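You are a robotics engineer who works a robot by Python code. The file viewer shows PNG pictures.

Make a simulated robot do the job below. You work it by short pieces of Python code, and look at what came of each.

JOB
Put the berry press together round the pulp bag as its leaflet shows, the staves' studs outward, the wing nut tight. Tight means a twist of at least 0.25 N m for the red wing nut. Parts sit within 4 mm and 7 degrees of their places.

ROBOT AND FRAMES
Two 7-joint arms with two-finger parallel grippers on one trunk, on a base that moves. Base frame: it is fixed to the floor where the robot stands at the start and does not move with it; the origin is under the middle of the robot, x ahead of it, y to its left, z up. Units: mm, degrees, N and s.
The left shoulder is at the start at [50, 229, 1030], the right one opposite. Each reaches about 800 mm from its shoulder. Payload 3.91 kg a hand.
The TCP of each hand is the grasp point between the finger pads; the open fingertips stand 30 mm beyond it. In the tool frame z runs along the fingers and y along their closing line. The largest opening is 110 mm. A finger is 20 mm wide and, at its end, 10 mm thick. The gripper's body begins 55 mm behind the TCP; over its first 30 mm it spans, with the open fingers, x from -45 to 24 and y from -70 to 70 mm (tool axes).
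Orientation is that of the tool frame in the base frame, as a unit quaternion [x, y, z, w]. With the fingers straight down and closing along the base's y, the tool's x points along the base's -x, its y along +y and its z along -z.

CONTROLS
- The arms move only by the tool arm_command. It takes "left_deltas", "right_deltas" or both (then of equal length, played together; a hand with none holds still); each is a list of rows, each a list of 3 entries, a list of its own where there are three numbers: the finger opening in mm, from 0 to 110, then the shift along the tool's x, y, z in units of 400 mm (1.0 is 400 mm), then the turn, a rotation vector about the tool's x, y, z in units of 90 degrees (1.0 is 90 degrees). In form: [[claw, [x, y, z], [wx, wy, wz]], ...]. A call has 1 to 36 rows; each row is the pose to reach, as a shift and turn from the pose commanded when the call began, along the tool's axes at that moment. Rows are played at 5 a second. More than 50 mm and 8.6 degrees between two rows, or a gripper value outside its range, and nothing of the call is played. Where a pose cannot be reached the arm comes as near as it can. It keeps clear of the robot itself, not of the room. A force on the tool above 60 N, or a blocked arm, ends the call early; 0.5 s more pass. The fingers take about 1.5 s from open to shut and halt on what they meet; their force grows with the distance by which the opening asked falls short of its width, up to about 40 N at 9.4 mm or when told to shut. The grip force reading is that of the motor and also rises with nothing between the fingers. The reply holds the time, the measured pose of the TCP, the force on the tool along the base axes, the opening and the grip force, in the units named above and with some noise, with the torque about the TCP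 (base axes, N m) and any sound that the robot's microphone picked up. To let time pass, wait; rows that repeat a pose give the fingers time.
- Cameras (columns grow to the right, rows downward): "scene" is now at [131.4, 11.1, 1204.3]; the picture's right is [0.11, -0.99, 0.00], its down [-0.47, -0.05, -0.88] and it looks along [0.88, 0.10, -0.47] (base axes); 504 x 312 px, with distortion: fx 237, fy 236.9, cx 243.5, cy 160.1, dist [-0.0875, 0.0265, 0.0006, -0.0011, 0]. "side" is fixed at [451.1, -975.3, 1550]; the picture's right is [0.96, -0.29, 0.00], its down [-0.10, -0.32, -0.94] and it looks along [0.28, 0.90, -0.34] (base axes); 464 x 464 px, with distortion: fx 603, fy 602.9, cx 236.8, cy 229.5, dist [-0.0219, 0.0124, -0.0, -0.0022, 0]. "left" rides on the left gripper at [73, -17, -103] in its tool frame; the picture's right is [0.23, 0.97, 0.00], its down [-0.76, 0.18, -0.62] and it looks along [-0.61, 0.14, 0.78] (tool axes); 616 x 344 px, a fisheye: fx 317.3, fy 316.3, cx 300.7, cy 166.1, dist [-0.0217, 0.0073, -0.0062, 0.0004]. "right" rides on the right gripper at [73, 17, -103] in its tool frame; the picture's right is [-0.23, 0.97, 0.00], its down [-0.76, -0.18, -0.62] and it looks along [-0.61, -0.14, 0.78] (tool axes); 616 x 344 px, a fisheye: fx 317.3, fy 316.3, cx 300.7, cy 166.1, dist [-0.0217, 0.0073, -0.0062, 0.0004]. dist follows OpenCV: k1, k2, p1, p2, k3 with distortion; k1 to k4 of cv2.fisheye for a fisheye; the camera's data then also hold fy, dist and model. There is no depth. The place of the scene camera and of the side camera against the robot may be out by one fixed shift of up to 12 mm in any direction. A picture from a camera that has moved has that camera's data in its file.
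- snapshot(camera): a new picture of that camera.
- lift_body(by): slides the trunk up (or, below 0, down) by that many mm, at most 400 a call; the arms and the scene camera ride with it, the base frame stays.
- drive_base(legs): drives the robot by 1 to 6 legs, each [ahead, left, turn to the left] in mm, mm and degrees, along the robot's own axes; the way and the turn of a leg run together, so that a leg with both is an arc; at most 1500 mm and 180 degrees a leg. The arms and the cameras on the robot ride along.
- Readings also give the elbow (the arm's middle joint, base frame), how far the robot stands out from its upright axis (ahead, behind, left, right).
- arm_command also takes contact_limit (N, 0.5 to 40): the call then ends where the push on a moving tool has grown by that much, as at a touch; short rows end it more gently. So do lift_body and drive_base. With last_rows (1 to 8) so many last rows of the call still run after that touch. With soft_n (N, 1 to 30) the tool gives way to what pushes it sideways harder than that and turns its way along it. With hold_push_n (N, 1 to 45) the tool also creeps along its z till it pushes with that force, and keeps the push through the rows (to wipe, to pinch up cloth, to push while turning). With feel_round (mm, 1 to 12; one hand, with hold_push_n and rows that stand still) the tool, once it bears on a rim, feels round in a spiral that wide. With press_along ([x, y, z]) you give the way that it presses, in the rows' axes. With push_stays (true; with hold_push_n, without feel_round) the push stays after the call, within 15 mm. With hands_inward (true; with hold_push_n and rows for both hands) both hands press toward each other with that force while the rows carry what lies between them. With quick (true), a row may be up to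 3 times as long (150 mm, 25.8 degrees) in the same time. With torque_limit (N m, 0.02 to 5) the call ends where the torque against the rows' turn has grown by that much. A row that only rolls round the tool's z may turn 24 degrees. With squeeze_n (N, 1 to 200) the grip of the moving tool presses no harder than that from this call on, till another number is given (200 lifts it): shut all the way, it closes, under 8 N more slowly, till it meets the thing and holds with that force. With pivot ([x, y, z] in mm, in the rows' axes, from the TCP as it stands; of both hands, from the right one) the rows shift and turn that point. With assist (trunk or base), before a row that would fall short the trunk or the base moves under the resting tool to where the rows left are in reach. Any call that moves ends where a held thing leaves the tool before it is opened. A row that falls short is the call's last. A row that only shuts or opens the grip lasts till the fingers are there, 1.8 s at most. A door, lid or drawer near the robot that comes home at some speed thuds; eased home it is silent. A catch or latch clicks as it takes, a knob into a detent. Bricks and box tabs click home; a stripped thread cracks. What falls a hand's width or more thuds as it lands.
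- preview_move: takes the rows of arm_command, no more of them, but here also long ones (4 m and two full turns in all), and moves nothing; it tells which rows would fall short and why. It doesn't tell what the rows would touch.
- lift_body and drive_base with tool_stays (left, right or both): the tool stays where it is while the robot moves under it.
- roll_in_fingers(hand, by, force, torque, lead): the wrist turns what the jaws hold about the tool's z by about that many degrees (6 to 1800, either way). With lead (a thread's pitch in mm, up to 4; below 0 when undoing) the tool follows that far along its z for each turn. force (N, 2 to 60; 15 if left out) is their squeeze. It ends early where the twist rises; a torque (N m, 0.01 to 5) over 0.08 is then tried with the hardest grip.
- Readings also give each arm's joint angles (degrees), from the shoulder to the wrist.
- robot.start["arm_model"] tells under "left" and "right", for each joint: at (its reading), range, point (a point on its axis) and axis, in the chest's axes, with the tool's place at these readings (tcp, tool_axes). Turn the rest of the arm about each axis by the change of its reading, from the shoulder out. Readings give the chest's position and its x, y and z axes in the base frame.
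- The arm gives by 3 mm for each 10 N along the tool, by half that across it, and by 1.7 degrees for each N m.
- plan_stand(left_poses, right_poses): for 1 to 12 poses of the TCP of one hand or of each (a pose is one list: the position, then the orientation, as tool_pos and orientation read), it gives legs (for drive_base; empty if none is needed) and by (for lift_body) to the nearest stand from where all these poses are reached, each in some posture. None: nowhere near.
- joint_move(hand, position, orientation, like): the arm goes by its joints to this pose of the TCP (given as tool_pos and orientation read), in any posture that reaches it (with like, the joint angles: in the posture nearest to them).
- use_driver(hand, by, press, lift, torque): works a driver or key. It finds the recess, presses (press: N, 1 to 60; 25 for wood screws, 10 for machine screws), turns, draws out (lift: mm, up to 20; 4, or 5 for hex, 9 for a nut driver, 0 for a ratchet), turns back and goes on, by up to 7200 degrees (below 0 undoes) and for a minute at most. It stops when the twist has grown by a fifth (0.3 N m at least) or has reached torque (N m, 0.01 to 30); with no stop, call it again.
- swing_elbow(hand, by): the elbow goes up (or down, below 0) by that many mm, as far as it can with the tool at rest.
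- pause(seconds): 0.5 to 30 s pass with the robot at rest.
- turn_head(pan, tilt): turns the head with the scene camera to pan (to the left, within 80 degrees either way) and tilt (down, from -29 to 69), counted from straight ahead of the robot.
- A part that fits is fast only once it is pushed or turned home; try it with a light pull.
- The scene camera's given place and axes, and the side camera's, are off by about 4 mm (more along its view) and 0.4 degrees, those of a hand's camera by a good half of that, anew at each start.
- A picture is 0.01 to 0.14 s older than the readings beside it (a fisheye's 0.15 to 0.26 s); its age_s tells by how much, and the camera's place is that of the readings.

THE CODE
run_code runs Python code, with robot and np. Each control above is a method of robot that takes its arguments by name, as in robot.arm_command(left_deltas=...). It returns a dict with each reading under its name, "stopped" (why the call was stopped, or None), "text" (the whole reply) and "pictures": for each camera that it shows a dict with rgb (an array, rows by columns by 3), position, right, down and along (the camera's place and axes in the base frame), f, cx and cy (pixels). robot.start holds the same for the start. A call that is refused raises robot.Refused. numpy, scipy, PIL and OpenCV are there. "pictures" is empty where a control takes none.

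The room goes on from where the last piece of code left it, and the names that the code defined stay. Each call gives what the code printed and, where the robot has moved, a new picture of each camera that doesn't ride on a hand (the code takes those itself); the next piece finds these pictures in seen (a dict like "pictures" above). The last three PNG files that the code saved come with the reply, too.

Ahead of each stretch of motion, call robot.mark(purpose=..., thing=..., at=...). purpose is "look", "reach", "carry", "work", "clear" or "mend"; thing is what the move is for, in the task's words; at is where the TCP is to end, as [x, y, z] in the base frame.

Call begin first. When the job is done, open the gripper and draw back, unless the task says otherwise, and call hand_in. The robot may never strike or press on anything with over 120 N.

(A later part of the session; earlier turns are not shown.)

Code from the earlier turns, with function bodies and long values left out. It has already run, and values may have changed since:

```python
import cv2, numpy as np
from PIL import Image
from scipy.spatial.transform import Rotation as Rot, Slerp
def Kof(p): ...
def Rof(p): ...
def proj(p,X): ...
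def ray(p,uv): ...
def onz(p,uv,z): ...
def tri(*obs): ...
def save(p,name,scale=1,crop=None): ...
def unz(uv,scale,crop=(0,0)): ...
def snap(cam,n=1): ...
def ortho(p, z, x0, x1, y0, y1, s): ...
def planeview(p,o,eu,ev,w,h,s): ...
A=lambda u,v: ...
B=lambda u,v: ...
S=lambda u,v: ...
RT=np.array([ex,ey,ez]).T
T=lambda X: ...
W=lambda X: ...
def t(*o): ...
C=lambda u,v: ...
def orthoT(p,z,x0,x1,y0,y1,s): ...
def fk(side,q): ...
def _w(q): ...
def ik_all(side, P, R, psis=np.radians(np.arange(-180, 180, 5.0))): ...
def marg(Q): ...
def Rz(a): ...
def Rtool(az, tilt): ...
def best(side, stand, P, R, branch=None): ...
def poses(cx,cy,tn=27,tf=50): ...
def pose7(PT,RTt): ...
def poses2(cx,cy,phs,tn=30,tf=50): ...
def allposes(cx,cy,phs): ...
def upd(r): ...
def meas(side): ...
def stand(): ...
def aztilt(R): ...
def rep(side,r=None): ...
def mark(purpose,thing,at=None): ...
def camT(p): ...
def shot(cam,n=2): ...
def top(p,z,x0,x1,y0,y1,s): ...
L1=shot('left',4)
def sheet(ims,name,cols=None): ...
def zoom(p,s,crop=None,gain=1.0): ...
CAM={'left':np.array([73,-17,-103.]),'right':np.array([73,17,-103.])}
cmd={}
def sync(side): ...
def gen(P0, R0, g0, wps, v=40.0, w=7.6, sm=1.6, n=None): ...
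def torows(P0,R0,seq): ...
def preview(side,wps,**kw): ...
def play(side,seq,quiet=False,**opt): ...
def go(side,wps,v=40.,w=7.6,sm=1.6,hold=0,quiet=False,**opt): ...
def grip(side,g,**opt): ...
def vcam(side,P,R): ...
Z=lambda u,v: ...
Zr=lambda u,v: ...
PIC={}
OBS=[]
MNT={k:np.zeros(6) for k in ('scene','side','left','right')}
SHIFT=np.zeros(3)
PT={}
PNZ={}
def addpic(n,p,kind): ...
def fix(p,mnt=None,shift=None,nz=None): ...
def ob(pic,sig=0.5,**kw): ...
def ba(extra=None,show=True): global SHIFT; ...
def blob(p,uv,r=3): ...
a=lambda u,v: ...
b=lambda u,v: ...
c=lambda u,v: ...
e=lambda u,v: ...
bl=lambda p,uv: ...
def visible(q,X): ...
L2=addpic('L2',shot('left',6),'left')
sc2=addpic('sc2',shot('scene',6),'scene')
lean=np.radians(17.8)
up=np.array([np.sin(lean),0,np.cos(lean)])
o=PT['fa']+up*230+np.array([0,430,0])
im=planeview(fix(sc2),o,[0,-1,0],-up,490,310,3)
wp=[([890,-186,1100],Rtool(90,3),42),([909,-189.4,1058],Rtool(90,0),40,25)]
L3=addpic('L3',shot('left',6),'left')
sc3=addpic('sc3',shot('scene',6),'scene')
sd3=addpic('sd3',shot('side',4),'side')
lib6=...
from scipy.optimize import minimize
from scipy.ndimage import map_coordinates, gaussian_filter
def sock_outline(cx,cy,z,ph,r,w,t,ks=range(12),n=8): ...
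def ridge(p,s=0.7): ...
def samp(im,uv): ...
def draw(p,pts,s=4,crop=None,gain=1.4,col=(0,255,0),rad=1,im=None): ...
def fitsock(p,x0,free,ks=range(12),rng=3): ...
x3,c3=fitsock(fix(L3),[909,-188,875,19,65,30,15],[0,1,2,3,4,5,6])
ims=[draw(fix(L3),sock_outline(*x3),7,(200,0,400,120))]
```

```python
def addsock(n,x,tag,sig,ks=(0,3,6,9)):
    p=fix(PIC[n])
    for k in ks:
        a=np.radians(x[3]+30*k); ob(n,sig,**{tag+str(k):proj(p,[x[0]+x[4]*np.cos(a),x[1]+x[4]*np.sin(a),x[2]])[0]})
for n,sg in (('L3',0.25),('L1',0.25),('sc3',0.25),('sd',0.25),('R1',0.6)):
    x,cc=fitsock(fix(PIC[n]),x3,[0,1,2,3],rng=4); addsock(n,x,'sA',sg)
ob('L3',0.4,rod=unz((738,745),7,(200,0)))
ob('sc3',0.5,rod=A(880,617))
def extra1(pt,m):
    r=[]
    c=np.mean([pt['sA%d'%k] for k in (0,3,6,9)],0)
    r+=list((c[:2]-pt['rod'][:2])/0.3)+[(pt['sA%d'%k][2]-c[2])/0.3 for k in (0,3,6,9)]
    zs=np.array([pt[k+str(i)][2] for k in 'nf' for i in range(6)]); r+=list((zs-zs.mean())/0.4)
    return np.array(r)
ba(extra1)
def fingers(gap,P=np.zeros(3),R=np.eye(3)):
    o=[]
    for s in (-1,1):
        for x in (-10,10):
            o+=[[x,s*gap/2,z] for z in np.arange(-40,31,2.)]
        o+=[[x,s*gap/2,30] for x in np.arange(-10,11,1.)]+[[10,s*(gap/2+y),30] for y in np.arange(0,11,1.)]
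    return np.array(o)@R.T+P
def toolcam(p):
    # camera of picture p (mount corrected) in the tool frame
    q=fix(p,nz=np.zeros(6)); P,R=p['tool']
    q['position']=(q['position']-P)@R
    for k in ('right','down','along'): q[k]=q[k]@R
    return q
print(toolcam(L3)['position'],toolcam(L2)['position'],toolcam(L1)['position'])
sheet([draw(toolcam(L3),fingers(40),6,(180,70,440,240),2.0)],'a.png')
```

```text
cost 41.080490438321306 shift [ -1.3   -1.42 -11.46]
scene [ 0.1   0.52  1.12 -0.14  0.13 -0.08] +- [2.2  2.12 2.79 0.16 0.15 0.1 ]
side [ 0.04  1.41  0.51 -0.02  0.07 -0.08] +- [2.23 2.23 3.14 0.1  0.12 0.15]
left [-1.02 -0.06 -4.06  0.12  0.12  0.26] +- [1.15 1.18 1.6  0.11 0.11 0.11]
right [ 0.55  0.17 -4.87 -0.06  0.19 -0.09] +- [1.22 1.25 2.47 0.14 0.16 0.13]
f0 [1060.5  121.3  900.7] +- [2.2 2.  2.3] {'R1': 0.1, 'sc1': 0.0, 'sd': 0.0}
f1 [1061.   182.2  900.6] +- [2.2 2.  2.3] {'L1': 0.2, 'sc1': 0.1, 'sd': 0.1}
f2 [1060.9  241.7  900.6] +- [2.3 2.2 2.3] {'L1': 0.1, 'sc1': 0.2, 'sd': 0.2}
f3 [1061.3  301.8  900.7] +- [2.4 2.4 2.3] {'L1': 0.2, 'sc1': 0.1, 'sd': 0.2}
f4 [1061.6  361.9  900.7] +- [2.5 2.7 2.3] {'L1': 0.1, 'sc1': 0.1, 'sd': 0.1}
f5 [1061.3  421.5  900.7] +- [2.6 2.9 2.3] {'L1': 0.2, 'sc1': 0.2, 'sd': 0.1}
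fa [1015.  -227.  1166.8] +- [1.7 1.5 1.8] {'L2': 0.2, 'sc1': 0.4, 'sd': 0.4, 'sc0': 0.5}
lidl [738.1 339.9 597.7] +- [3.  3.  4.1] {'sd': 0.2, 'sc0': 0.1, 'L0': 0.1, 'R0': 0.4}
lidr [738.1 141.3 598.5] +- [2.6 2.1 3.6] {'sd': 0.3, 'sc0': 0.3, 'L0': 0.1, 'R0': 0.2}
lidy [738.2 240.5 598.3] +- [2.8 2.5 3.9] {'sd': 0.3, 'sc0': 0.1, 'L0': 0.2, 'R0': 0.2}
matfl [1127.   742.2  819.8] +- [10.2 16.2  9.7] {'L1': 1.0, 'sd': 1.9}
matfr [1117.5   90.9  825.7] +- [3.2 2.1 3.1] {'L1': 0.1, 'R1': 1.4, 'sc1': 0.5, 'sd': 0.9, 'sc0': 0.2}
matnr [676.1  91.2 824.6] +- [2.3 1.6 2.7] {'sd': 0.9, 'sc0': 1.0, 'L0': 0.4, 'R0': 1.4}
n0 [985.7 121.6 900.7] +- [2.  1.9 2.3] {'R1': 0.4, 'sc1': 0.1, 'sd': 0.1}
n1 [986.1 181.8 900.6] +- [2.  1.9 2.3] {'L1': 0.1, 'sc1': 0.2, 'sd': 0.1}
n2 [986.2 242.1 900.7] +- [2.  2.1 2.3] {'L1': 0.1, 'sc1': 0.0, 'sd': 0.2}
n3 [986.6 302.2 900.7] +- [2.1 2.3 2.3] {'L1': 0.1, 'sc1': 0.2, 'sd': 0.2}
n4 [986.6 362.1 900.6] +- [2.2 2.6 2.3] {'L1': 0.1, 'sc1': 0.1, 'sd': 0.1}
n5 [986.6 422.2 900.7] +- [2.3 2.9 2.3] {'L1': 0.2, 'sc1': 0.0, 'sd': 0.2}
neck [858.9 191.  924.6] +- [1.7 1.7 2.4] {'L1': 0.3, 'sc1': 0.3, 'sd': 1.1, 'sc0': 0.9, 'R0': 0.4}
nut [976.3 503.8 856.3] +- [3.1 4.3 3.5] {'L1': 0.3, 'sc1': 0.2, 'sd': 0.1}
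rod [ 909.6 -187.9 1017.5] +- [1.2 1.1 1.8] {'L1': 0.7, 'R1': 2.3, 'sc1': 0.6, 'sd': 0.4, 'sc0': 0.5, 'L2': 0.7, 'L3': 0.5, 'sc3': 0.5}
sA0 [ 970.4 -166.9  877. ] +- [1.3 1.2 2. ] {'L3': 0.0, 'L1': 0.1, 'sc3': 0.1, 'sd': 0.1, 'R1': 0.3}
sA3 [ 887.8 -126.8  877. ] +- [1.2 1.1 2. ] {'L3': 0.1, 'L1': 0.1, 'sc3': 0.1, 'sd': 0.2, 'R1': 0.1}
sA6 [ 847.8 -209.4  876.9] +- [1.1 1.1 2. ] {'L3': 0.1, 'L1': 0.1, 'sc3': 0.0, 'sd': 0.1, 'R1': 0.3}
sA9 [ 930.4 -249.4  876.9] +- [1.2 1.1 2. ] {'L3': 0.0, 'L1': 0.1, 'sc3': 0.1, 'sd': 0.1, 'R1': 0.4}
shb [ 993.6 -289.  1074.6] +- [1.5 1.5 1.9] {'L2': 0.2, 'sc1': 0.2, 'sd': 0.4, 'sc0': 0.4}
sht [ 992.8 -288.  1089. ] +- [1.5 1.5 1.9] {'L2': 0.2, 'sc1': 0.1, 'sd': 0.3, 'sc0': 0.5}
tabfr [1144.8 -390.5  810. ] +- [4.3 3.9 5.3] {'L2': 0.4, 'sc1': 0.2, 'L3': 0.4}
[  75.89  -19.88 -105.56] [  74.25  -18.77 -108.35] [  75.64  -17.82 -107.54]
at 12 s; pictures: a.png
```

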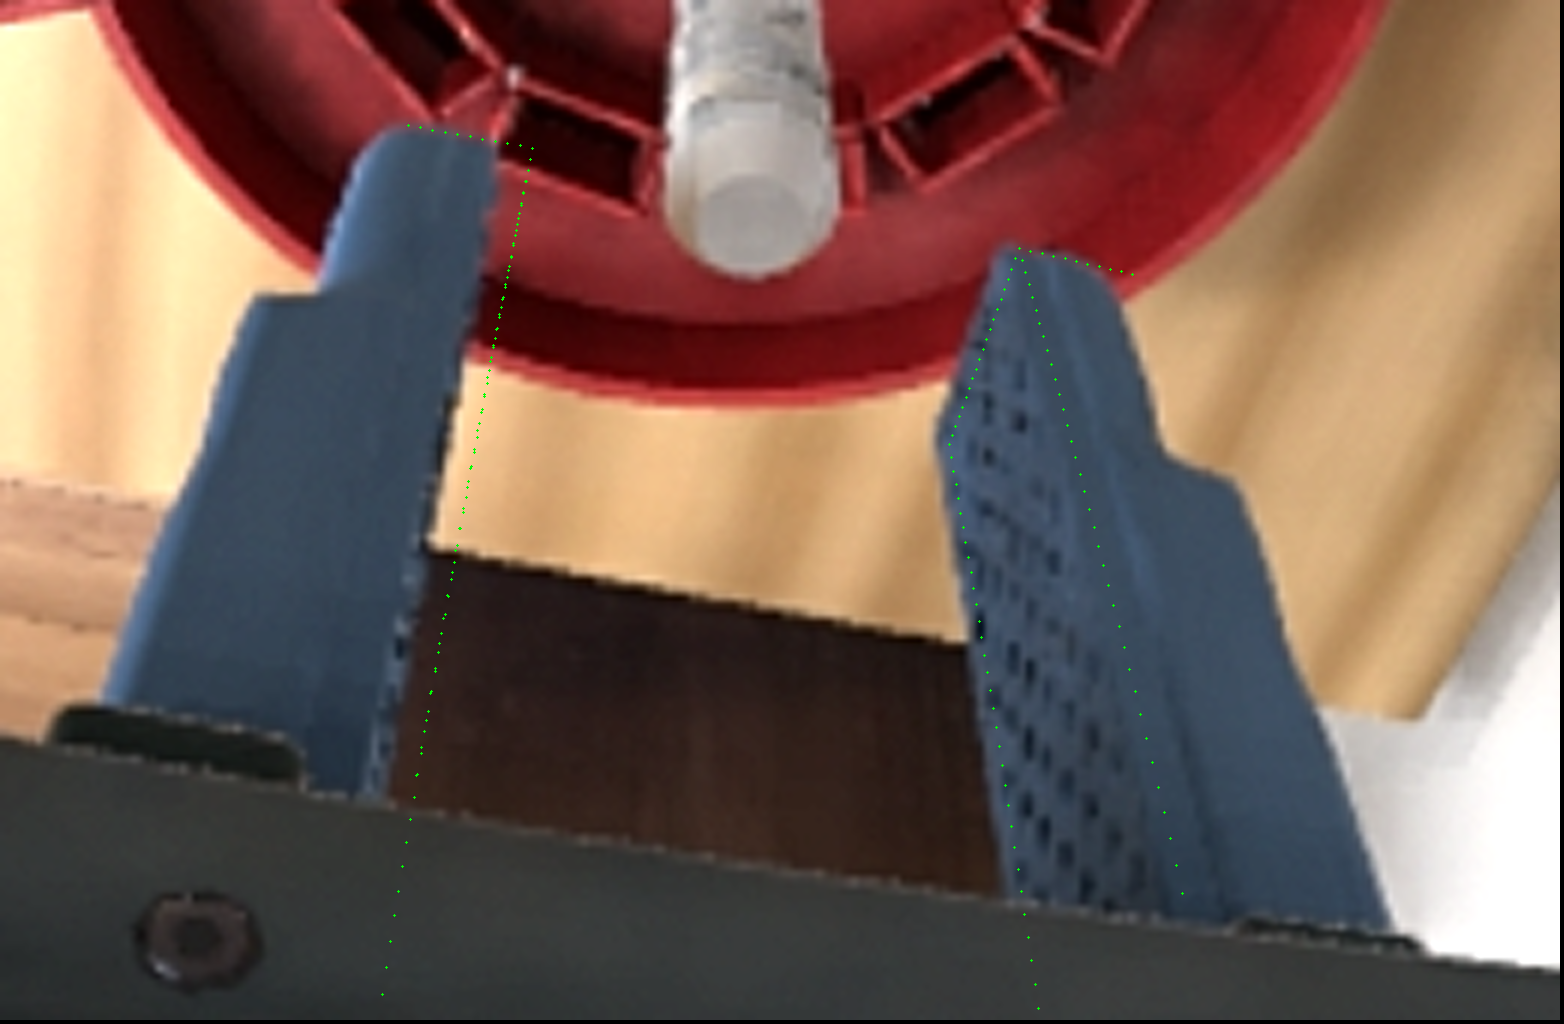

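```python
for n in ('L1','L2','L3'):
    p=PIC[n]; P,R=p['tool']; print(n,(p['position']-P)@R,(p['right']@R).round(4).tolist(),(p['along']@R).round(4).tolist())
for i in range(3):
    q=robot.snapshot(camera='left'); p=q['pictures']['left']; print(p['position'].tolist(),p['along'].tolist(),p['age_s'],q['text'],q['taken'])
print(cmd['left'][0],meas('left')[0],T(L3['position']@RT.T)-cmd['left'][1]@CAM['left'])
```

```text
L1 [  73.37  -16.24 -104.4 ] [0.2266, 0.974, -0.0002] [-0.6064, 0.1412, 0.7825]
L2 [  71.97  -17.2  -105.21] [0.2249, 0.9744, 0.0007] [-0.6075, 0.1397, 0.7818]
L3 [  73.62  -18.31 -102.43] [0.2262, 0.974, 0.0016] [-0.6074, 0.1397, 0.782]
[894.5, 87.4, 1161.7] [0.2713, -0.5603, -0.7826] 0.176 taken 
[894.5, 87.4, 1161.7] [0.2713, -0.5603, -0.7826] 0.176 taken 
[894.5, 87.4, 1161.7] [0.2713, -0.5603, -0.7826] 0.176 taken 
[ 909.  -189.4 1058. ] [ 909.68 -188.03 1059.2 ] [ 908.44 -187.5  1058.7 ]
at 12 s; pictures: none, as the robot has not moved
```

```python
def nomcam(side,p):
    ps=[q for q in PIC.values() if q['kind']==side]
    q={k:v for k,v in p.items() if k not in('_R','name')}
    q['position']=CAM[side].copy()
    for k in ('right','down','along'): q[k]=np.mean([x[k]@x['tool'][1] for x in ps],0)
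    return q
ims=[]
for n,g in (('L1',110),('L2',60),('L3',40)):
    q=nomcam('left',PIC[n])
    for s in (-1,1):
        uv=proj(q,[0,s*g/2,25])[0].round().astype(int); cr=(uv[0]-26,uv[1]-32,uv[0]+26,uv[1]+32); print(n,s,cr)
        ims.append(draw(q,fingers(g),9,cr,2.0))
sheet([ims[i] for i in (0,2,4,1,3,5)],'a.png',3)
```

```text
Traceback (most recent call last):
  File "code23", line 10, in <module>
    q=nomcam('left',PIC[n])
  File "code23", line 6, in nomcam
    for k in ('right','down','along'): q[k]=np.mean([x[k]@x['tool'][1] for x in ps],0)
                                                          ~^^^^^^^^
KeyError: 'tool'
at 12 s; pictures: none, as the robot has not moved
```

```python
def nomcam(side,p):
    ps=[q for q in PIC.values() if q['kind']==side and q.get('tool')]
    q={k:v for k,v in p.items() if k not in('_R','name')}
    q['position']=CAM[side].copy()
    for k in ('right','down','along'): q[k]=np.mean([x[k]@x['tool'][1] for x in ps],0)
    return q
ims=[]
for n,g in (('L1',110),('L2',60),('L3',40)):
    q=nomcam('left',PIC[n])
    for s in (-1,1):
        uv=proj(q,[0,s*g/2,25])[0].round().astype(int); cr=(uv[0]-26,uv[1]-32,uv[0]+26,uv[1]+32); print(n,s,cr)
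        ims.append(draw(q,fingers(g),9,cr,2.0))
sheet([ims[i] for i in (0,2,4,1,3,5)],'a.png',3)
```

```text
L1 -1 (np.int64(160), np.int64(68), np.int64(212), np.int64(132))
L1 1 (np.int64(380), np.int64(112), np.int64(432), np.int64(176))
L2 -1 (np.int64(212), np.int64(77), np.int64(264), np.int64(141))
L2 1 (np.int64(335), np.int64(102), np.int64(387), np.int64(166))
L3 -1 (np.int64(233), np.int64(81), np.int64(285), np.int64(145))
L3 1 (np.int64(316), np.int64(97), np.int64(368), np.int64(161))
at 12 s; pictures: a.png
```

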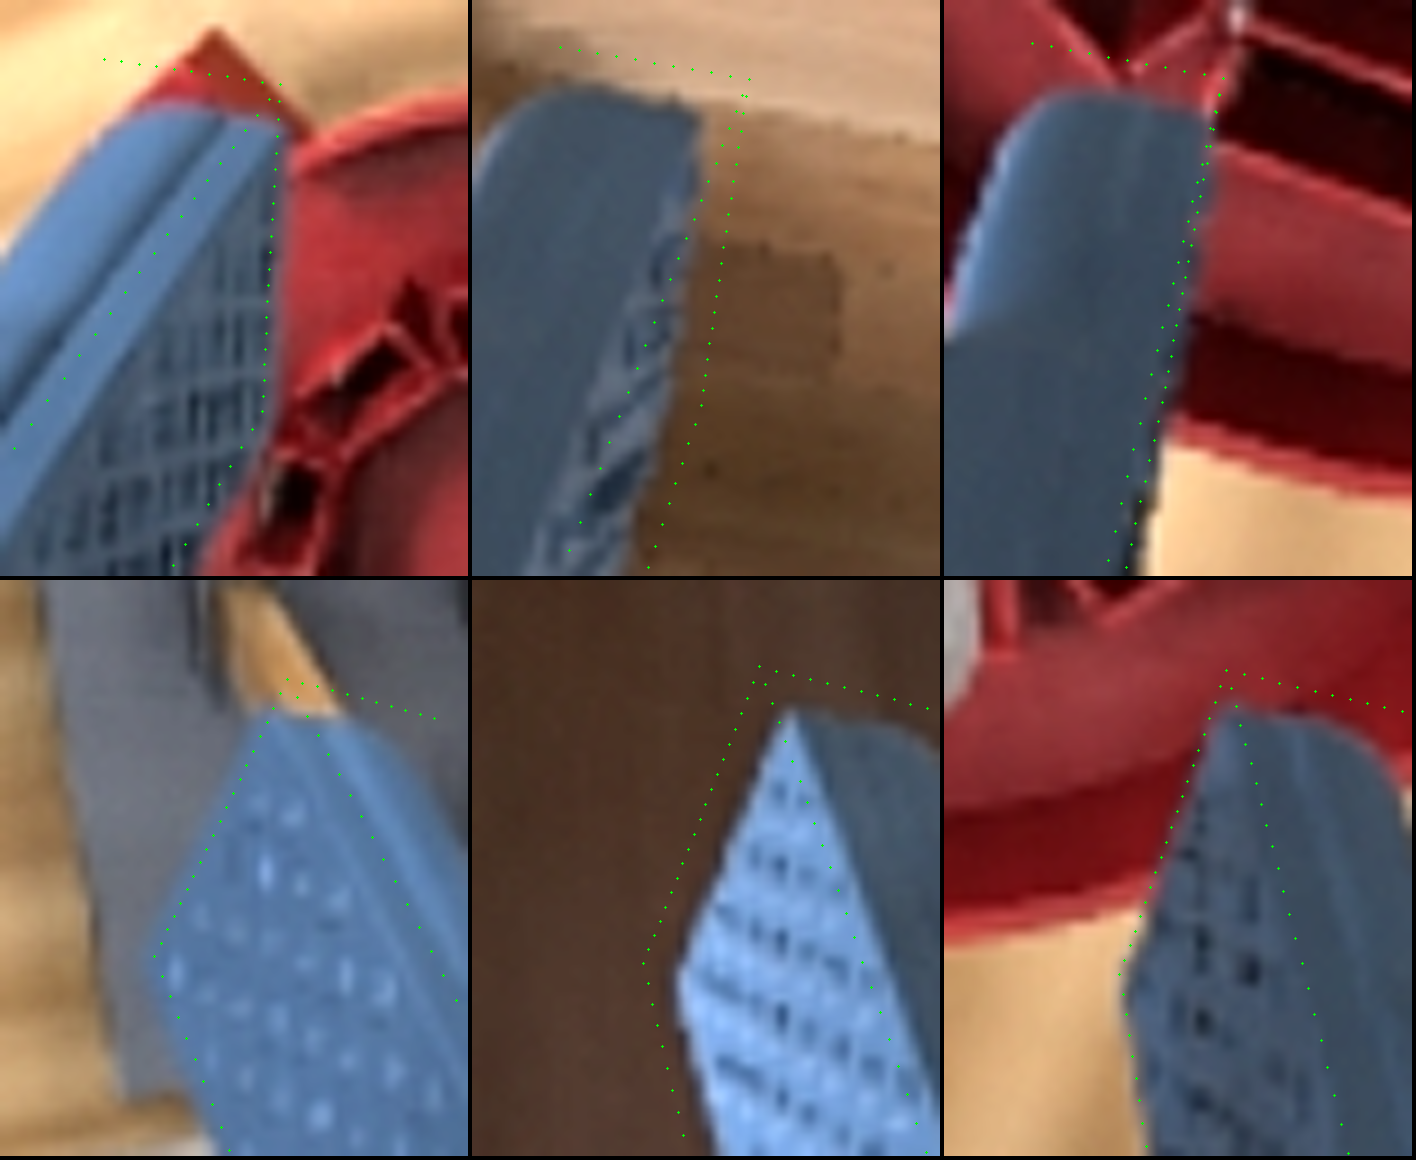

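```python
NL=nomcam('left',L1)
FP=np.array([[0,-55,30],[0,55,30],[0,-20,30],[0,20,30.]]); FO=proj(NL,FP)+np.array([[1.3,3.4],[-2.5,2.1],[0.8,3.5],[-0.5,3.2]])
def extraF(pt,m): return ((proj(fix(NL,m),FP)-FO)/0.8).ravel()
def extra2(pt,m): return np.concatenate([extra1(pt,m),extraF(pt,m)])
ba(extra2,show=False); print(MNT,SHIFT,PNZ['L1'],PNZ['L2'],PNZ['L3'],{k:PT[k] for k in ('rod','n0','n5','f0','f5','sA0','sA6','shb','neck')}, extraF(PT,MNT))
LOG=[]
def logpose(p):
    LOG.append((cmd['left'][0].copy(),meas('left')[0],p['position']-cmd['left'][1]@CAM['left']))
    print('read-cmd',(LOG[-1][1]-LOG[-1][0]).round(1),'cam-cmd',(LOG[-1][2]-LOG[-1][0]).round(1))
logpose(L3)
```

```text
{'scene': array([-0.16,  0.62,  1.  , -0.16,  0.12, -0.09]), 'side': array([ 0.3 ,  1.53,  0.09, -0.02,  0.06, -0.09]), 'left': array([-0.35, -0.71, -3.24,  0.12,  0.12,  0.23]), 'right': array([ 0.69, -0.03, -4.29, -0.04,  0.19, -0.11])} [ -1.04  -1.5  -12.28] [-0.06 -0.2  -0.35  0.01 -0.01 -0.02] [ 0.01  1.42 -0.49  0.03 -0.    0.04] [ 0.01 -0.87  0.65  0.01 -0.   -0.02] {'rod': array([ 910.19, -187.69, 1016.37]), 'n0': array([986.24, 122.11, 899.29]), 'n5': array([987.03, 422.95, 899.32]), 'f0': array([1061.12,  121.83,  899.31]), 'f5': array([1061.72,  422.25,  899.29]), 'sA0': array([ 971.01, -166.66,  875.67]), 'sA6': array([ 848.27, -209.23,  875.58]), 'shb': array([ 994.16, -288.86, 1073.46]), 'neck': array([859.26, 191.45, 923.29])} [ 0.67  0.52  0.54 -0.01 -0.21 -0.06 -0.56 -0.54]
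read-cmd [0.7 1.4 1.2] cam-cmd [-0.6  1.9  0.7]
at 12 s; pictures: none, as the robot has not moved
```

```python
cmd['left']=(cmd['left'][0]+[0,1.5,1.0],cmd['left'][1])
r=go('left',[([909.7,-187.9,1000],Rtool(90,0),26)],v=25)
r=grip('left',0)
L4=addpic('L4',shot('left',3),'left'); logpose(L4)
mark('carry','the press base',[882,-160,1000])
r=go('left',[([909.7,-187.9,1012],None,None)],v=5,contact_limit=22,hold=2)
L5=addpic('L5',shot('left',3),'left'); logpose(L5)
sheet([zoom(L4,2),zoom(L5,2)],'a.png',1)
```

```text
left t 13.1 P [ 910.  -190.5  998.9] az,tilt,roll (89.7, 0.2, -0.1) F [-0.4 -0.2  0.3] M [0.04 0.   0.02] gap 26.0 gf 0.0 q [ 101   17 -100   54  103  -91  -24] elb [ 774.   78. 1175.] cz 1123.0 stop None
    ["left joints allow a turn about the tool's z of: [150.0, -200.0]"]
    err [ 0.3 -2.6 -1.1] [ 0.18  0.14 -0.31] rows 4
left t 13.9 P [ 910.5 -190.6  998.9] az,tilt,roll (90.2, 0.2, -0.1) F [ 2.1 -0.2 -0.1] M [-0.04 -0.05 -0.01] gap 15.3 gf 39.8 q [ 101   17 -100   54  103  -91  -23] elb [ 774.   78. 1175.] cz 1123.0 stop None
    ["left joints allow a turn about the tool's z of: [150.0, -200.0]"]
read-cmd [ 0.8 -2.7 -1.1] cam-cmd [ 0.4 -2.1  1.3]
left t 15.4 P [ 910.5 -190.6  998.9] az,tilt,roll (90.3, 0.1, -0.1) F [ 0.8 -1.5 -6.6] M [ 0.1   0.07 -0.06] gap 15.3 gf 39.9 q [101  17 -99  55 102 -92 -23] elb [ 777.   80. 1177.] cz 1122.4 stop stopped in row 5 (left hand): the force on the tool changed by as much as was asked; the commanded pose now lies on the row's line, as far along as the tool got
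    ["left joints allow a turn about the tool's z of: [150.0, -200.0]", "stopped in row 5 (left hand): the force on the tool changed by as much as was asked; the commanded pose now lies on the row's line, as far along as the tool got"]
read-cmd [0. 0. 0.] cam-cmd [-0.3  0.8  2.3]
at 15 s; pictures: scene, side, a.png
```

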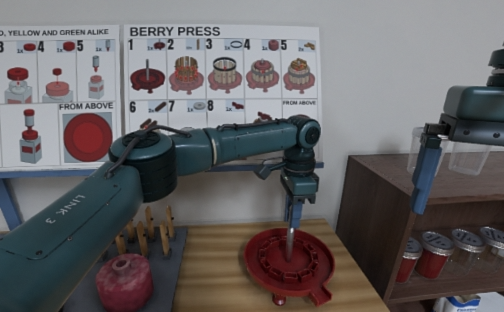

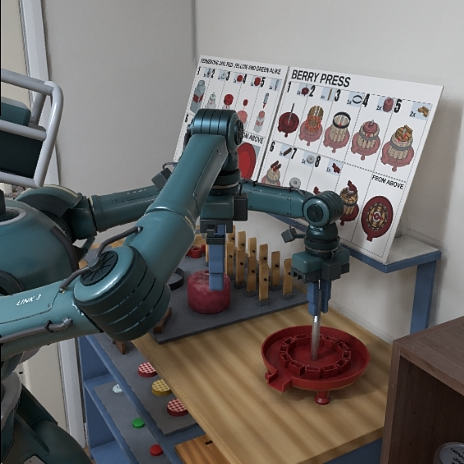

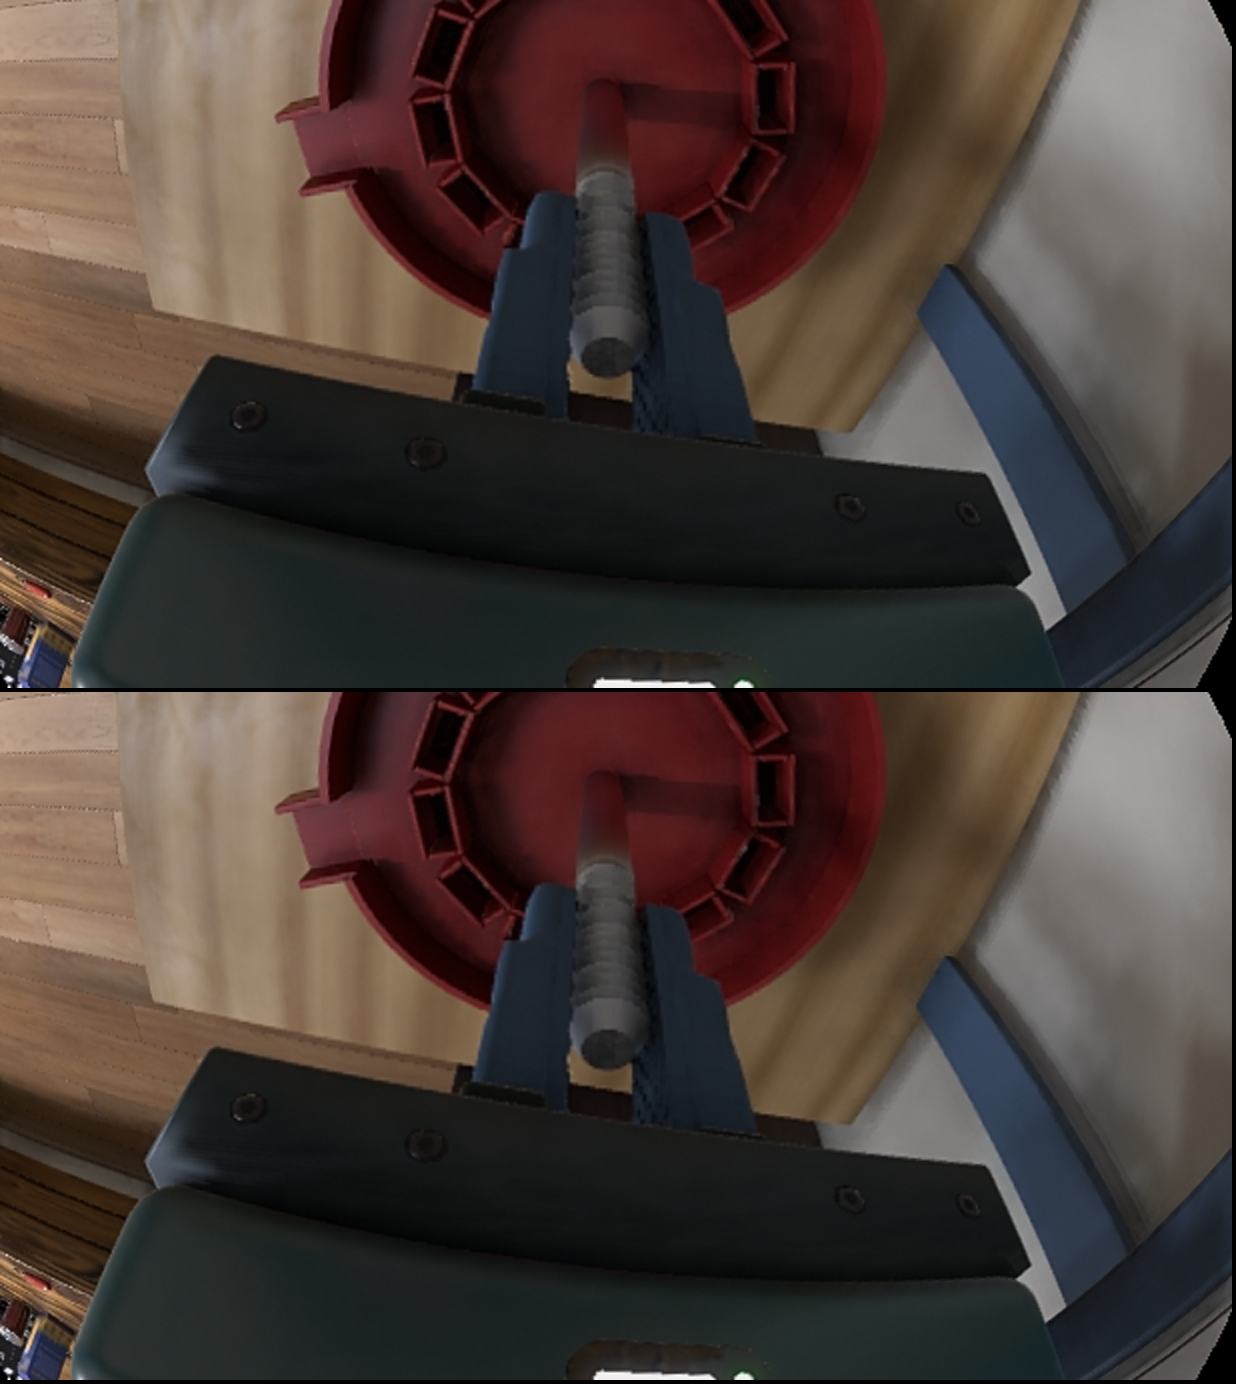

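```python
P0=cmd['left'][0]
r=go('left',[(P0+[0,0,14],None,None)],v=3,contact_limit=28,hold=2)
L6=addpic('L6',shot('left',3),'left'); logpose(L6)
```

```text
left t 17.5 P [ 910.5 -190.6  998.9] az,tilt,roll (90.3, 0.1, -0.1) F [  2.5  -0.6 -10.1] M [ 0.02 -0.04 -0.02] gap 15.3 gf 40.2 q [101  17 -99  55 102 -92 -22] elb [ 778.   78. 1179.] cz 1122.6 stop stopped in row 8 (left hand): the force on the tool changed by as much as was asked; the commanded pose now lies on the row's line, as far along as the tool got
    ["left joints allow a turn about the tool's z of: [150.0, -200.0]", "stopped in row 8 (left hand): the force on the tool changed by as much as was asked; the commanded pose now lies on the row's line, as far along as the tool got"]
read-cmd [0. 0. 0.] cam-cmd [-0.3  0.8  2.3]
at 18 s; pictures: scene, side
```

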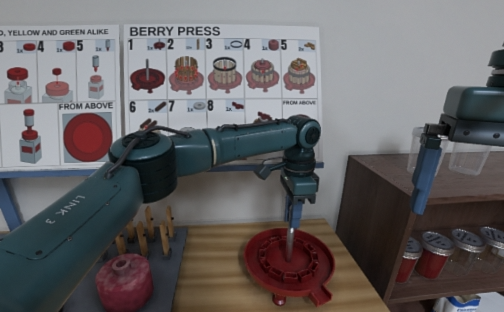

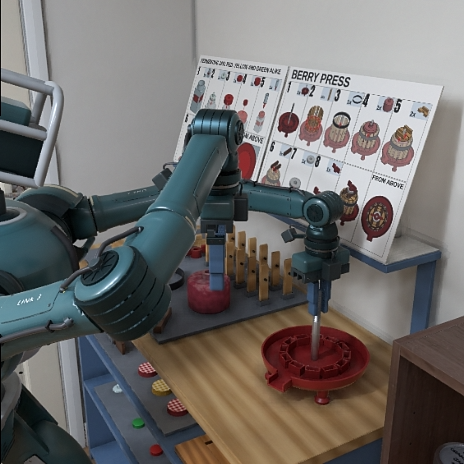

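```python
lib7=r'''
def boxpts(x0,x1,y0,y1,z0,z1,d=4.):
    g=[np.linspace(a,b,max(2,int(np.ceil(abs(b-a)/d))+1)) for a,b in((x0,x1),(y0,y1),(z0,z1))]
    X=np.stack(np.meshgrid(*g,indexing='ij'),-1).reshape(-1,3)
    on=sum((np.isclose(X[:,i],g[i][0])|np.isclose(X[:,i],g[i][-1])).astype(int) for i in range(3))
    return X[on>=1],on[on>=1]
def cylpts(a,b,r,d=4.):
    a=np.array(a,float);b=np.array(b,float);u=(b-a)/np.linalg.norm(b-a);e1=np.cross(u,[.3,.5,.8]);e1/=np.linalg.norm(e1);e2=np.cross(u,e1)
    an=np.linspace(0,2*np.pi,max(6,int(2*np.pi*r/d)),endpoint=False); ring=r*(np.outer(np.cos(an),e1)+np.outer(np.sin(an),e2))
    return np.concatenate([ring+a+(b-a)*t for t in np.linspace(0,1,int(np.linalg.norm(b-a)/d)+2)])
_cr=np.array([[0.2266,0.974,0],[-0.762,0.178,-0.6226],[-0.6064,0.1412,0.7825]])
def handparts(gap,edges=False,side='left'):
    def B(*a,**k):
        X,on=boxpts(*a,**k); return X[on>=2] if edges else X
    h=gap/2; d={}
    d['fing']=np.concatenate([B(-10,10,s*h,s*(h+10),6,30,d=2.5) for s in(-1,1)]+[B(-11,11,s*h,s*(h+16),-55,6) for s in(-1,1)])
    d['body']=B(-24,24,-66,66,-107,-55); d['box']=B(-45,-24,-18,18,-107,-65)
    d['flange']=cylpts([0,0,-107],[0,0,-160],36,d=8 if edges else 4)
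    c=np.concatenate([B(-14,14,-14,14,-26,0)@_cr+[73,-17,-103],cylpts([30,-8,-128],[75,-18,-116],6),cylpts([36,-5,-145],[82,-19,-140],3)])
    d['cam']=c if side=='left' else c*[1,-1,1]
    return d
def sdbox(X,c,h,R=None):
    Y=X-c if R is None else (X-c)@R
    q=np.abs(Y)-h; return np.linalg.norm(np.maximum(q,0),axis=1)+np.minimum(q.max(1),0)
def sdcyl(X,c,r,z0,z1):
    q=np.c_[np.hypot(X[:,0]-c[0],X[:,1]-c[1])-r,np.abs(X[:,2]-(z0+z1)/2)-(z1-z0)/2]; return np.linalg.norm(np.maximum(q,0),axis=1)+np.minimum(q.max(1),0)
_ln=np.radians(17.8); _RL=Rot.from_euler('y',_ln).as_matrix()
ENV={'shelf':lambda X:sdbox(X,np.array([1066,197,1081.]),np.array([73,486,7.5])),
 'leaflet':lambda X:sdbox(X,np.array([993,197,1090.])+_RL@np.array([5,0,170.]),np.array([5,486,170.]),_RL),
 'wall':lambda X:1140-X[:,0],'table':lambda X:sdbox(X,np.array([890,200,800.]),np.array([250,590,25.])),
 'post':lambda X:np.minimum(sdbox(X,np.array([1122,-250,950.]),np.array([16,20,130.])),sdbox(X,np.array([1122,645,950.]),np.array([16,20,130.]))),
 'cupboard':lambda X:sdbox(X,np.array([1000,-860,525.]),np.array([146,402,525.])),
 'rod':lambda X:sdcyl(X,(909.7,-188),8,860,1017),'dish':lambda X:sdcyl(X,(909.7,-188),113,825,880),
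 'bag':lambda X:np.minimum(sdcyl(X,(859,191),55,825,908),sdcyl(X,(859,191),16,825,924))}
def clear(P,R,gap,side='left',skip=(),extra=None,st=None,show=4):
    parts={k:v@R.T+P for k,v in handparts(gap,side=side).items()}
    wc=P-190*R[:,2]; res=[]
    env=dict(ENV); env.update(extra or {})
    for en,f in env.items():
        if en in skip: continue
        for k,X in parts.items():
            if (en,k) not in skip: res.append((float(f(X).min().round(1)),k,en))
        res.append((float((f(wc[None])[0]-55).round(1)),'wrist',en))
    res.sort(); return res[:show]
'''
open('lib7.py','w').write(lib7); exec(lib7)
P,R=L3['tool']; H=np.concatenate(list(handparts(40,True).values()))@R.T+P
wcs=P-190*R[:,2]; fkq=fk('left',[107,15,-98,50,105,-98,-25]); ax=Rz(stand()[2])@fkq[3][5]
H=np.concatenate([H,cylpts(wcs-50*ax,wcs+50*ax,33,12)])
sheet([draw(fix(sc3),H,8,(240,80,340,230),1.5),draw(fix(sd3),H,8,(270,150,370,300),1.4)],'a.png')
```

```text
at 18 s; pictures: a.png
```

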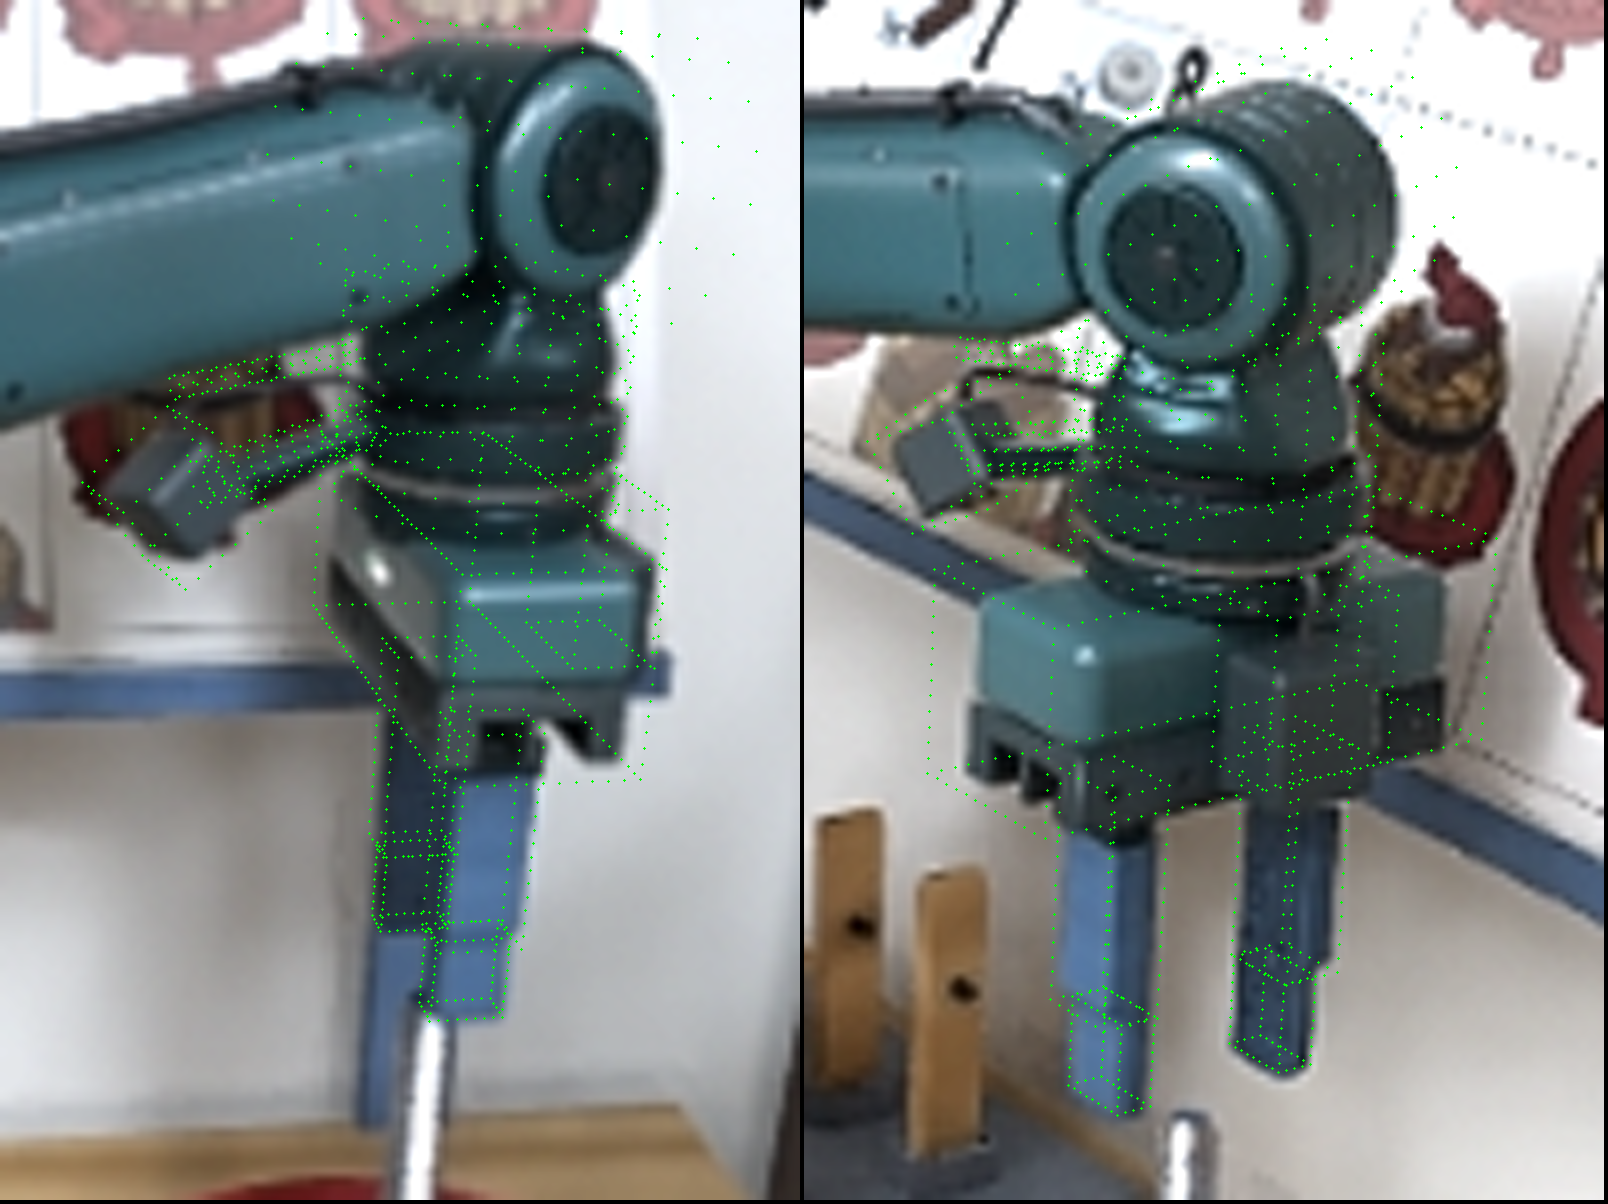

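```python
lib7=lib7.replace("B(-24,24,-66,66,-107,-55); d['box']=B(-45,-24,-18,18,-107,-65)","B(-24,24,-56,56,-100,-55); d['box']=B(-45,-24,-18,18,-98,-57)").replace("cylpts([0,0,-107],[0,0,-160],36","cylpts([0,0,-100],[0,0,-160],35").replace("[0]-55)","[0]-48)").replace("B(-14,14,-14,14,-26,0)","B(-12,12,-12,12,-22,1)").replace("[82,-19,-140]","[80,-19,-135]")
open('lib7.py','w').write(lib7); exec(lib7)
C0=np.array([909.7,-188.1]); PH0=19.2; RS=65.
def sock(ph,z=0): a=np.radians(ph); return np.array([C0[0]+RS*np.cos(a),C0[1]+RS*np.sin(a),z])
def gp(G,R,b0=20): return np.array(G,float)-b0*R[:,2]
st=stand(); print(st)
def chk(name,G,R,gap=24,b0=20,lift=20,side='left',st_=None,**k):
    a=clear(gp(G,R,b0),R,gap,side,show=2,**k); b=clear(gp(np.array(G)+[0,0,lift],R,b0),R,gap,side,show=2,**k)
    m,q,el=best(side,st_ or st,gp(G,R,b0),R)
    print(name,a,b,'marg',round(m),None if q is None else q.round().astype(int))
for tl in (15,20,25): chk('near %d'%tl,[986.3,187,925],Rtool(180,tl))
for tl in (45,50,55,60): chk('far %d'%tl,[1061.2,187,925],Rtool(180,tl),extra={'nst':lambda X:sdbox(X,np.array([986.3,187,883]),np.array([11,5,58]))})
chk('far5',[1061.2,427,925],Rtool(180,52))
for ph in (109,139,169,199,229,259,289,319,349):
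    for tl in (20,52)+((65,) if ph==349 else()): chk('A%d/%d'%(ph,tl),sock(ph+.2,959),Rtool(ph-90,tl))
for ph in (349,19,49,79,109):
    for tl in (15,20,25): chk('Wd%d/%d'%(ph,tl),sock(ph+.2,965),Rtool(ph+180,tl),gap=30,b0=22)
for ph,tls in ((109,(0,10)),(79,(0,-10)),(49,(-15,-25)),(19,(-45,-55,-65))):
    for tl in tls: chk('B%d/%d'%(ph,tl),sock(ph+.2,959),Rtool(ph-90,tl))
```

```text
(np.float64(324.6720934593439), np.float64(-7.266479802977726), np.float64(-30.1), np.float64(1122.6))
near 15 [(10.0, 'flange', 'shelf'), (14.2, 'flange', 'leaflet')] [(2.9, 'box', 'shelf'), (5.0, 'flange', 'shelf')] marg 35 [ 109   78 -112   93   83  -76   46]
near 20 [(22.2, 'flange', 'shelf'), (22.7, 'box', 'shelf')] [(5.3, 'box', 'shelf'), (15.4, 'flange', 'shelf')] marg 39 [ 90  81 -90  98  75 -76  49]
near 25 [(27.5, 'box', 'shelf'), (33.9, 'flange', 'shelf')] [(15.4, 'box', 'shelf'), (24.7, 'box', 'leaflet')] marg 42 [ 85  83 -86 102  70 -73  52]
far 45 [(20.1, 'body', 'nst'), (21.8, 'flange', 'shelf')] [(7.7, 'flange', 'shelf'), (13.2, 'box', 'shelf')] marg 47 [ 30  72 -26  97  42 -66  50]
far 50 [(13.8, 'body', 'nst'), (19.2, 'fing', 'nst')] [(18.2, 'box', 'shelf'), (19.6, 'flange', 'shelf')] marg 44 [ 16  57  -1 100  28 -71  40]
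far 55 [(7.4, 'body', 'nst'), (12.7, 'cam', 'bag')] [(24.1, 'box', 'shelf'), (27.4, 'body', 'nst')] marg 42 [ 16  37  14 102  15 -73  22]
far 60 [(-1.7, 'cam', 'bag'), (0.7, 'body', 'nst')] [(18.3, 'cam', 'bag'), (20.7, 'body', 'nst')] marg 40 [ 20  17  28 104   4 -70   2]
far5 [(40.1, 'flange', 'shelf'), (40.4, 'box', 'shelf')] [(20.4, 'box', 'shelf'), (24.4, 'flange', 'shelf')] marg 56 [ -7  56  42  80  51 -59  -3]
A109/20 [(-7.1, 'cam', 'shelf'), (1.3, 'cam', 'leaflet')] [(-7.4, 'cam', 'shelf'), (-4.9, 'cam', 'leaflet')] marg 29 [ 107   27 -118   61  133  -85 -105]
A109/52 [(-48.2, 'wrist', 'shelf'), (-8.2, 'wrist', 'leaflet')] [(-28.2, 'wrist', 'shelf'), (-14.3, 'wrist', 'leaflet')] marg -99 None
A139/20 [(18.7, 'body', 'rod'), (28.9, 'fing', 'rod')] [(28.9, 'fing', 'rod'), (37.2, 'body', 'rod')] marg 38 [ 105   36 -109   78  122  -74  -65]
A139/52 [(-24.1, 'wrist', 'shelf'), (-24.0, 'wrist', 'leaflet')] [(-19.6, 'wrist', 'leaflet'), (-16.9, 'wrist', 'shelf')] marg 43 [  93   43 -103   70  -31   72   93]
A169/20 [(18.7, 'body', 'rod'), (29.0, 'fing', 'rod')] [(29.0, 'fing', 'rod'), (37.2, 'body', 'rod')] marg 45 [ 102   37 -102   88  108  -67  -23]
A169/52 [(29.2, 'fing', 'rod'), (37.6, 'body', 'rod')] [(29.2, 'fing', 'rod'), (45.8, 'body', 'rod')] marg 47 [ 54  44 -45  97  94 -65 -34]
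A199/20 [(18.7, 'body', 'rod'), (29.0, 'fing', 'rod')] [(29.0, 'fing', 'rod'), (37.2, 'body', 'rod')] marg 47 [ 102   32 -100   90   94  -67   17]
A199/52 [(29.2, 'fing', 'rod'), (37.6, 'body', 'rod')] [(29.2, 'fing', 'rod'), (45.8, 'body', 'rod')] marg 34 [ 37  21 -23 110  44 -80  -1]
A229/20 [(18.7, 'body', 'rod'), (29.1, 'fing', 'rod')] [(29.1, 'fing', 'rod'), (37.2, 'body', 'rod')] marg 43 [ 104   22 -104   82   89  -70   50]
A229/52 [(29.3, 'fing', 'rod'), (37.6, 'body', 'rod')] [(29.3, 'fing', 'rod'), (45.8, 'body', 'rod')] marg 37 [ 64  30 -64 107  27 -78  56]
A259/20 [(18.8, 'body', 'rod'), (29.1, 'fing', 'rod')] [(29.1, 'fing', 'rod'), (37.2, 'body', 'rod')] marg 35 [ 101   12 -103   67   85  -79   74]
A259/52 [(29.3, 'fing', 'rod'), (37.7, 'body', 'rod')] [(29.3, 'fing', 'rod'), (45.9, 'body', 'rod')] marg 35 [ 101   14 -110   89   48  -80  104]
A289/20 [(18.8, 'body', 'rod'), (29.1, 'fing', 'rod')] [(29.1, 'fing', 'rod'), (37.2, 'body', 'rod')] marg 25 [ 97   2 -98  43  81 -89  90]
A289/52 [(29.3, 'fing', 'rod'), (37.7, 'body', 'rod')] [(29.3, 'fing', 'rod'), (45.9, 'body', 'rod')] marg 21 [  96   -1 -109   58   56  -94  109]
A319/20 [(2.4, 'body', 'shelf'), (10.8, 'body', 'leaflet')] [(-1.8, 'body', 'shelf'), (1.6, 'body', 'leaflet')] marg -99 None
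A319/52 [(29.3, 'fing', 'rod'), (37.8, 'body', 'rod')] [(29.3, 'fing', 'rod'), (38.0, 'body', 'shelf')] marg -99 None
A349/20 [(-6.9, 'flange', 'shelf'), (-6.5, 'body', 'shelf')] [(-7.5, 'body', 'shelf'), (-5.0, 'body', 'leaflet')] marg -99 None
A349/52 [(15.6, 'box', 'shelf'), (18.1, 'flange', 'shelf')] [(1.7, 'body', 'shelf'), (7.9, 'flange', 'shelf')] marg -99 None
A349/65 [(22.9, 'wrist', 'cupboard'), (29.9, 'fing', 'rod')] [(18.6, 'box', 'shelf'), (25.1, 'wrist', 'cupboard')] marg -99 None
Wd349/15 [(-0.9, 'box', 'shelf'), (3.1, 'box', 'leaflet')] [(-4.7, 'box', 'shelf'), (-1.5, 'box', 'leaflet')] marg 37 [ 103   15 -110   52   98  -77   55]
Wd349/20 [(7.4, 'box', 'shelf'), (12.9, 'box', 'leaflet')] [(1.0, 'box', 'shelf'), (6.2, 'box', 'leaflet')] marg 39 [ 102   18 -105   60   88  -76   61]
Wd349/25 [(8.1, 'body', 'rod'), (15.5, 'box', 'shelf')] [(8.8, 'box', 'shelf'), (14.1, 'box', 'leaflet')] marg 41 [ 102   21 -105   66   82  -74   66]
Wd19/15 [(-0.2, 'box', 'shelf'), (3.6, 'box', 'leaflet')] [(-3.9, 'box', 'shelf'), (-0.8, 'box', 'leaflet')] marg 32 [ 106   16 -115   54   99  -81   85]
Wd19/20 [(7.8, 'box', 'shelf'), (13.0, 'box', 'leaflet')] [(1.6, 'box', 'shelf'), (6.6, 'box', 'leaflet')] marg 32 [ 106   16 -115   58   94  -81   89]
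Wd19/25 [(8.1, 'body', 'rod'), (15.6, 'box', 'shelf')] [(9.1, 'box', 'shelf'), (14.2, 'box', 'leaflet')] marg 32 [ 106   16 -115   62   88  -81   94]
Wd49/15 [(1.5, 'body', 'shelf'), (4.2, 'body', 'leaflet')] [(-1.7, 'body', 'shelf'), (1.1, 'body', 'leaflet')] marg 27 [ 109   16 -120   56  105  -86  114]
Wd49/20 [(7.7, 'body', 'shelf'), (11.3, 'body', 'leaflet')] [(2.9, 'body', 'shelf'), (6.9, 'body', 'leaflet')] marg 26 [ 108   14 -120   57  101  -89  116]
Wd49/25 [(8.1, 'body', 'rod'), (13.8, 'body', 'shelf')] [(7.9, 'body', 'shelf'), (12.8, 'body', 'leaflet')] marg 24 [ 107   12 -119   57   96  -91  118]
Wd79/15 [(17.0, 'body', 'shelf'), (17.8, 'body', 'leaflet')] [(15.9, 'body', 'shelf'), (16.9, 'body', 'leaflet')] marg 23 [ 109   17 -120   59  -70   92  -36]
Wd79/20 [(14.6, 'body', 'rod'), (18.8, 'body', 'shelf')] [(17.4, 'body', 'shelf'), (18.6, 'body', 'leaflet')] marg 21 [ 110   12 -125   55  111  -94  143]
Wd79/25 [(8.1, 'body', 'rod'), (20.7, 'body', 'shelf')] [(18.9, 'body', 'shelf'), (20.4, 'body', 'leaflet')] marg 18 [ 109    8 -129   51  113  -97  142]
Wd109/15 [(21.3, 'body', 'rod'), (32.2, 'cam', 'shelf')] [(32.1, 'cam', 'leaflet'), (32.2, 'cam', 'shelf')] marg 22 [ 112   16 -125   60  -58   92   -6]
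Wd109/20 [(14.6, 'body', 'rod'), (27.8, 'fing', 'rod')] [(29.2, 'cam', 'shelf'), (30.8, 'body', 'leaflet')] marg 18 [ 111   11 -129   54  -55   97  -10]
Wd109/25 [(8.1, 'body', 'rod'), (22.4, 'fing', 'rod')] [(27.3, 'cam', 'shelf'), (27.8, 'body', 'rod')] marg 13 [ 109    6 -134   46  -52  101  -13]
B109/0 [(15.4, 'cam', 'leaflet'), (15.6, 'cam', 'shelf')] [(21.2, 'cam', 'leaflet'), (25.6, 'cam', 'shelf')] marg 33 [ 109   30 -112   77  -71   82   92]
B109/10 [(-2.2, 'cam', 'shelf'), (6.3, 'cam', 'leaflet')] [(-4.1, 'cam', 'leaflet'), (-0.2, 'cam', 'shelf')] marg 31 [ 107   30 -113   70  -61   84   84]
B79/0 [(-6.8, 'cam', 'shelf'), (-4.6, 'cam', 'leaflet')] [(-4.9, 'cam', 'leaflet'), (5.2, 'cam', 'shelf')] marg 32 [ 107   28 -112   68  -71   83   55]
B79/-10 [(2.1, 'cam', 'leaflet'), (6.2, 'cam', 'shelf')] [(8.2, 'cam', 'leaflet'), (19.2, 'cam', 'shelf')] marg 35 [ 106   33 -107   79  -84   80   64]
B49/-15 [(-5.0, 'cam', 'leaflet'), (1.7, 'cam', 'shelf')] [(-5.0, 'cam', 'leaflet'), (4.4, 'body', 'shelf')] marg 41 [ 102   34 -102   75  -87   74   30]
B49/-25 [(5.2, 'cam', 'leaflet'), (8.5, 'cam', 'shelf')] [(11.3, 'cam', 'leaflet'), (16.4, 'body', 'shelf')] marg 47 [ 98  41 -96  86 -99  68  37]
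B19/-45 [(2.9, 'cam', 'leaflet'), (7.5, 'cam', 'shelf')] [(-7.3, 'body', 'shelf'), (6.1, 'body', 'leaflet')] marg 60 [ 74  46 -68  84 -97  54  -7]
B19/-55 [(8.8, 'cam', 'leaflet'), (8.8, 'cam', 'shelf')] [(6.0, 'body', 'shelf'), (14.3, 'cam', 'leaflet')] marg 56 [  56   44  -46   88 -106   52  -12]
B19/-65 [(15.9, 'cam', 'shelf'), (16.1, 'cam', 'leaflet')] [(17.9, 'cam', 'leaflet'), (19.0, 'cam', 'shelf')] marg 54 [  41   37  -27   90 -110   51  -21]
at 18 s; pictures: none, as the robot has not moved
```

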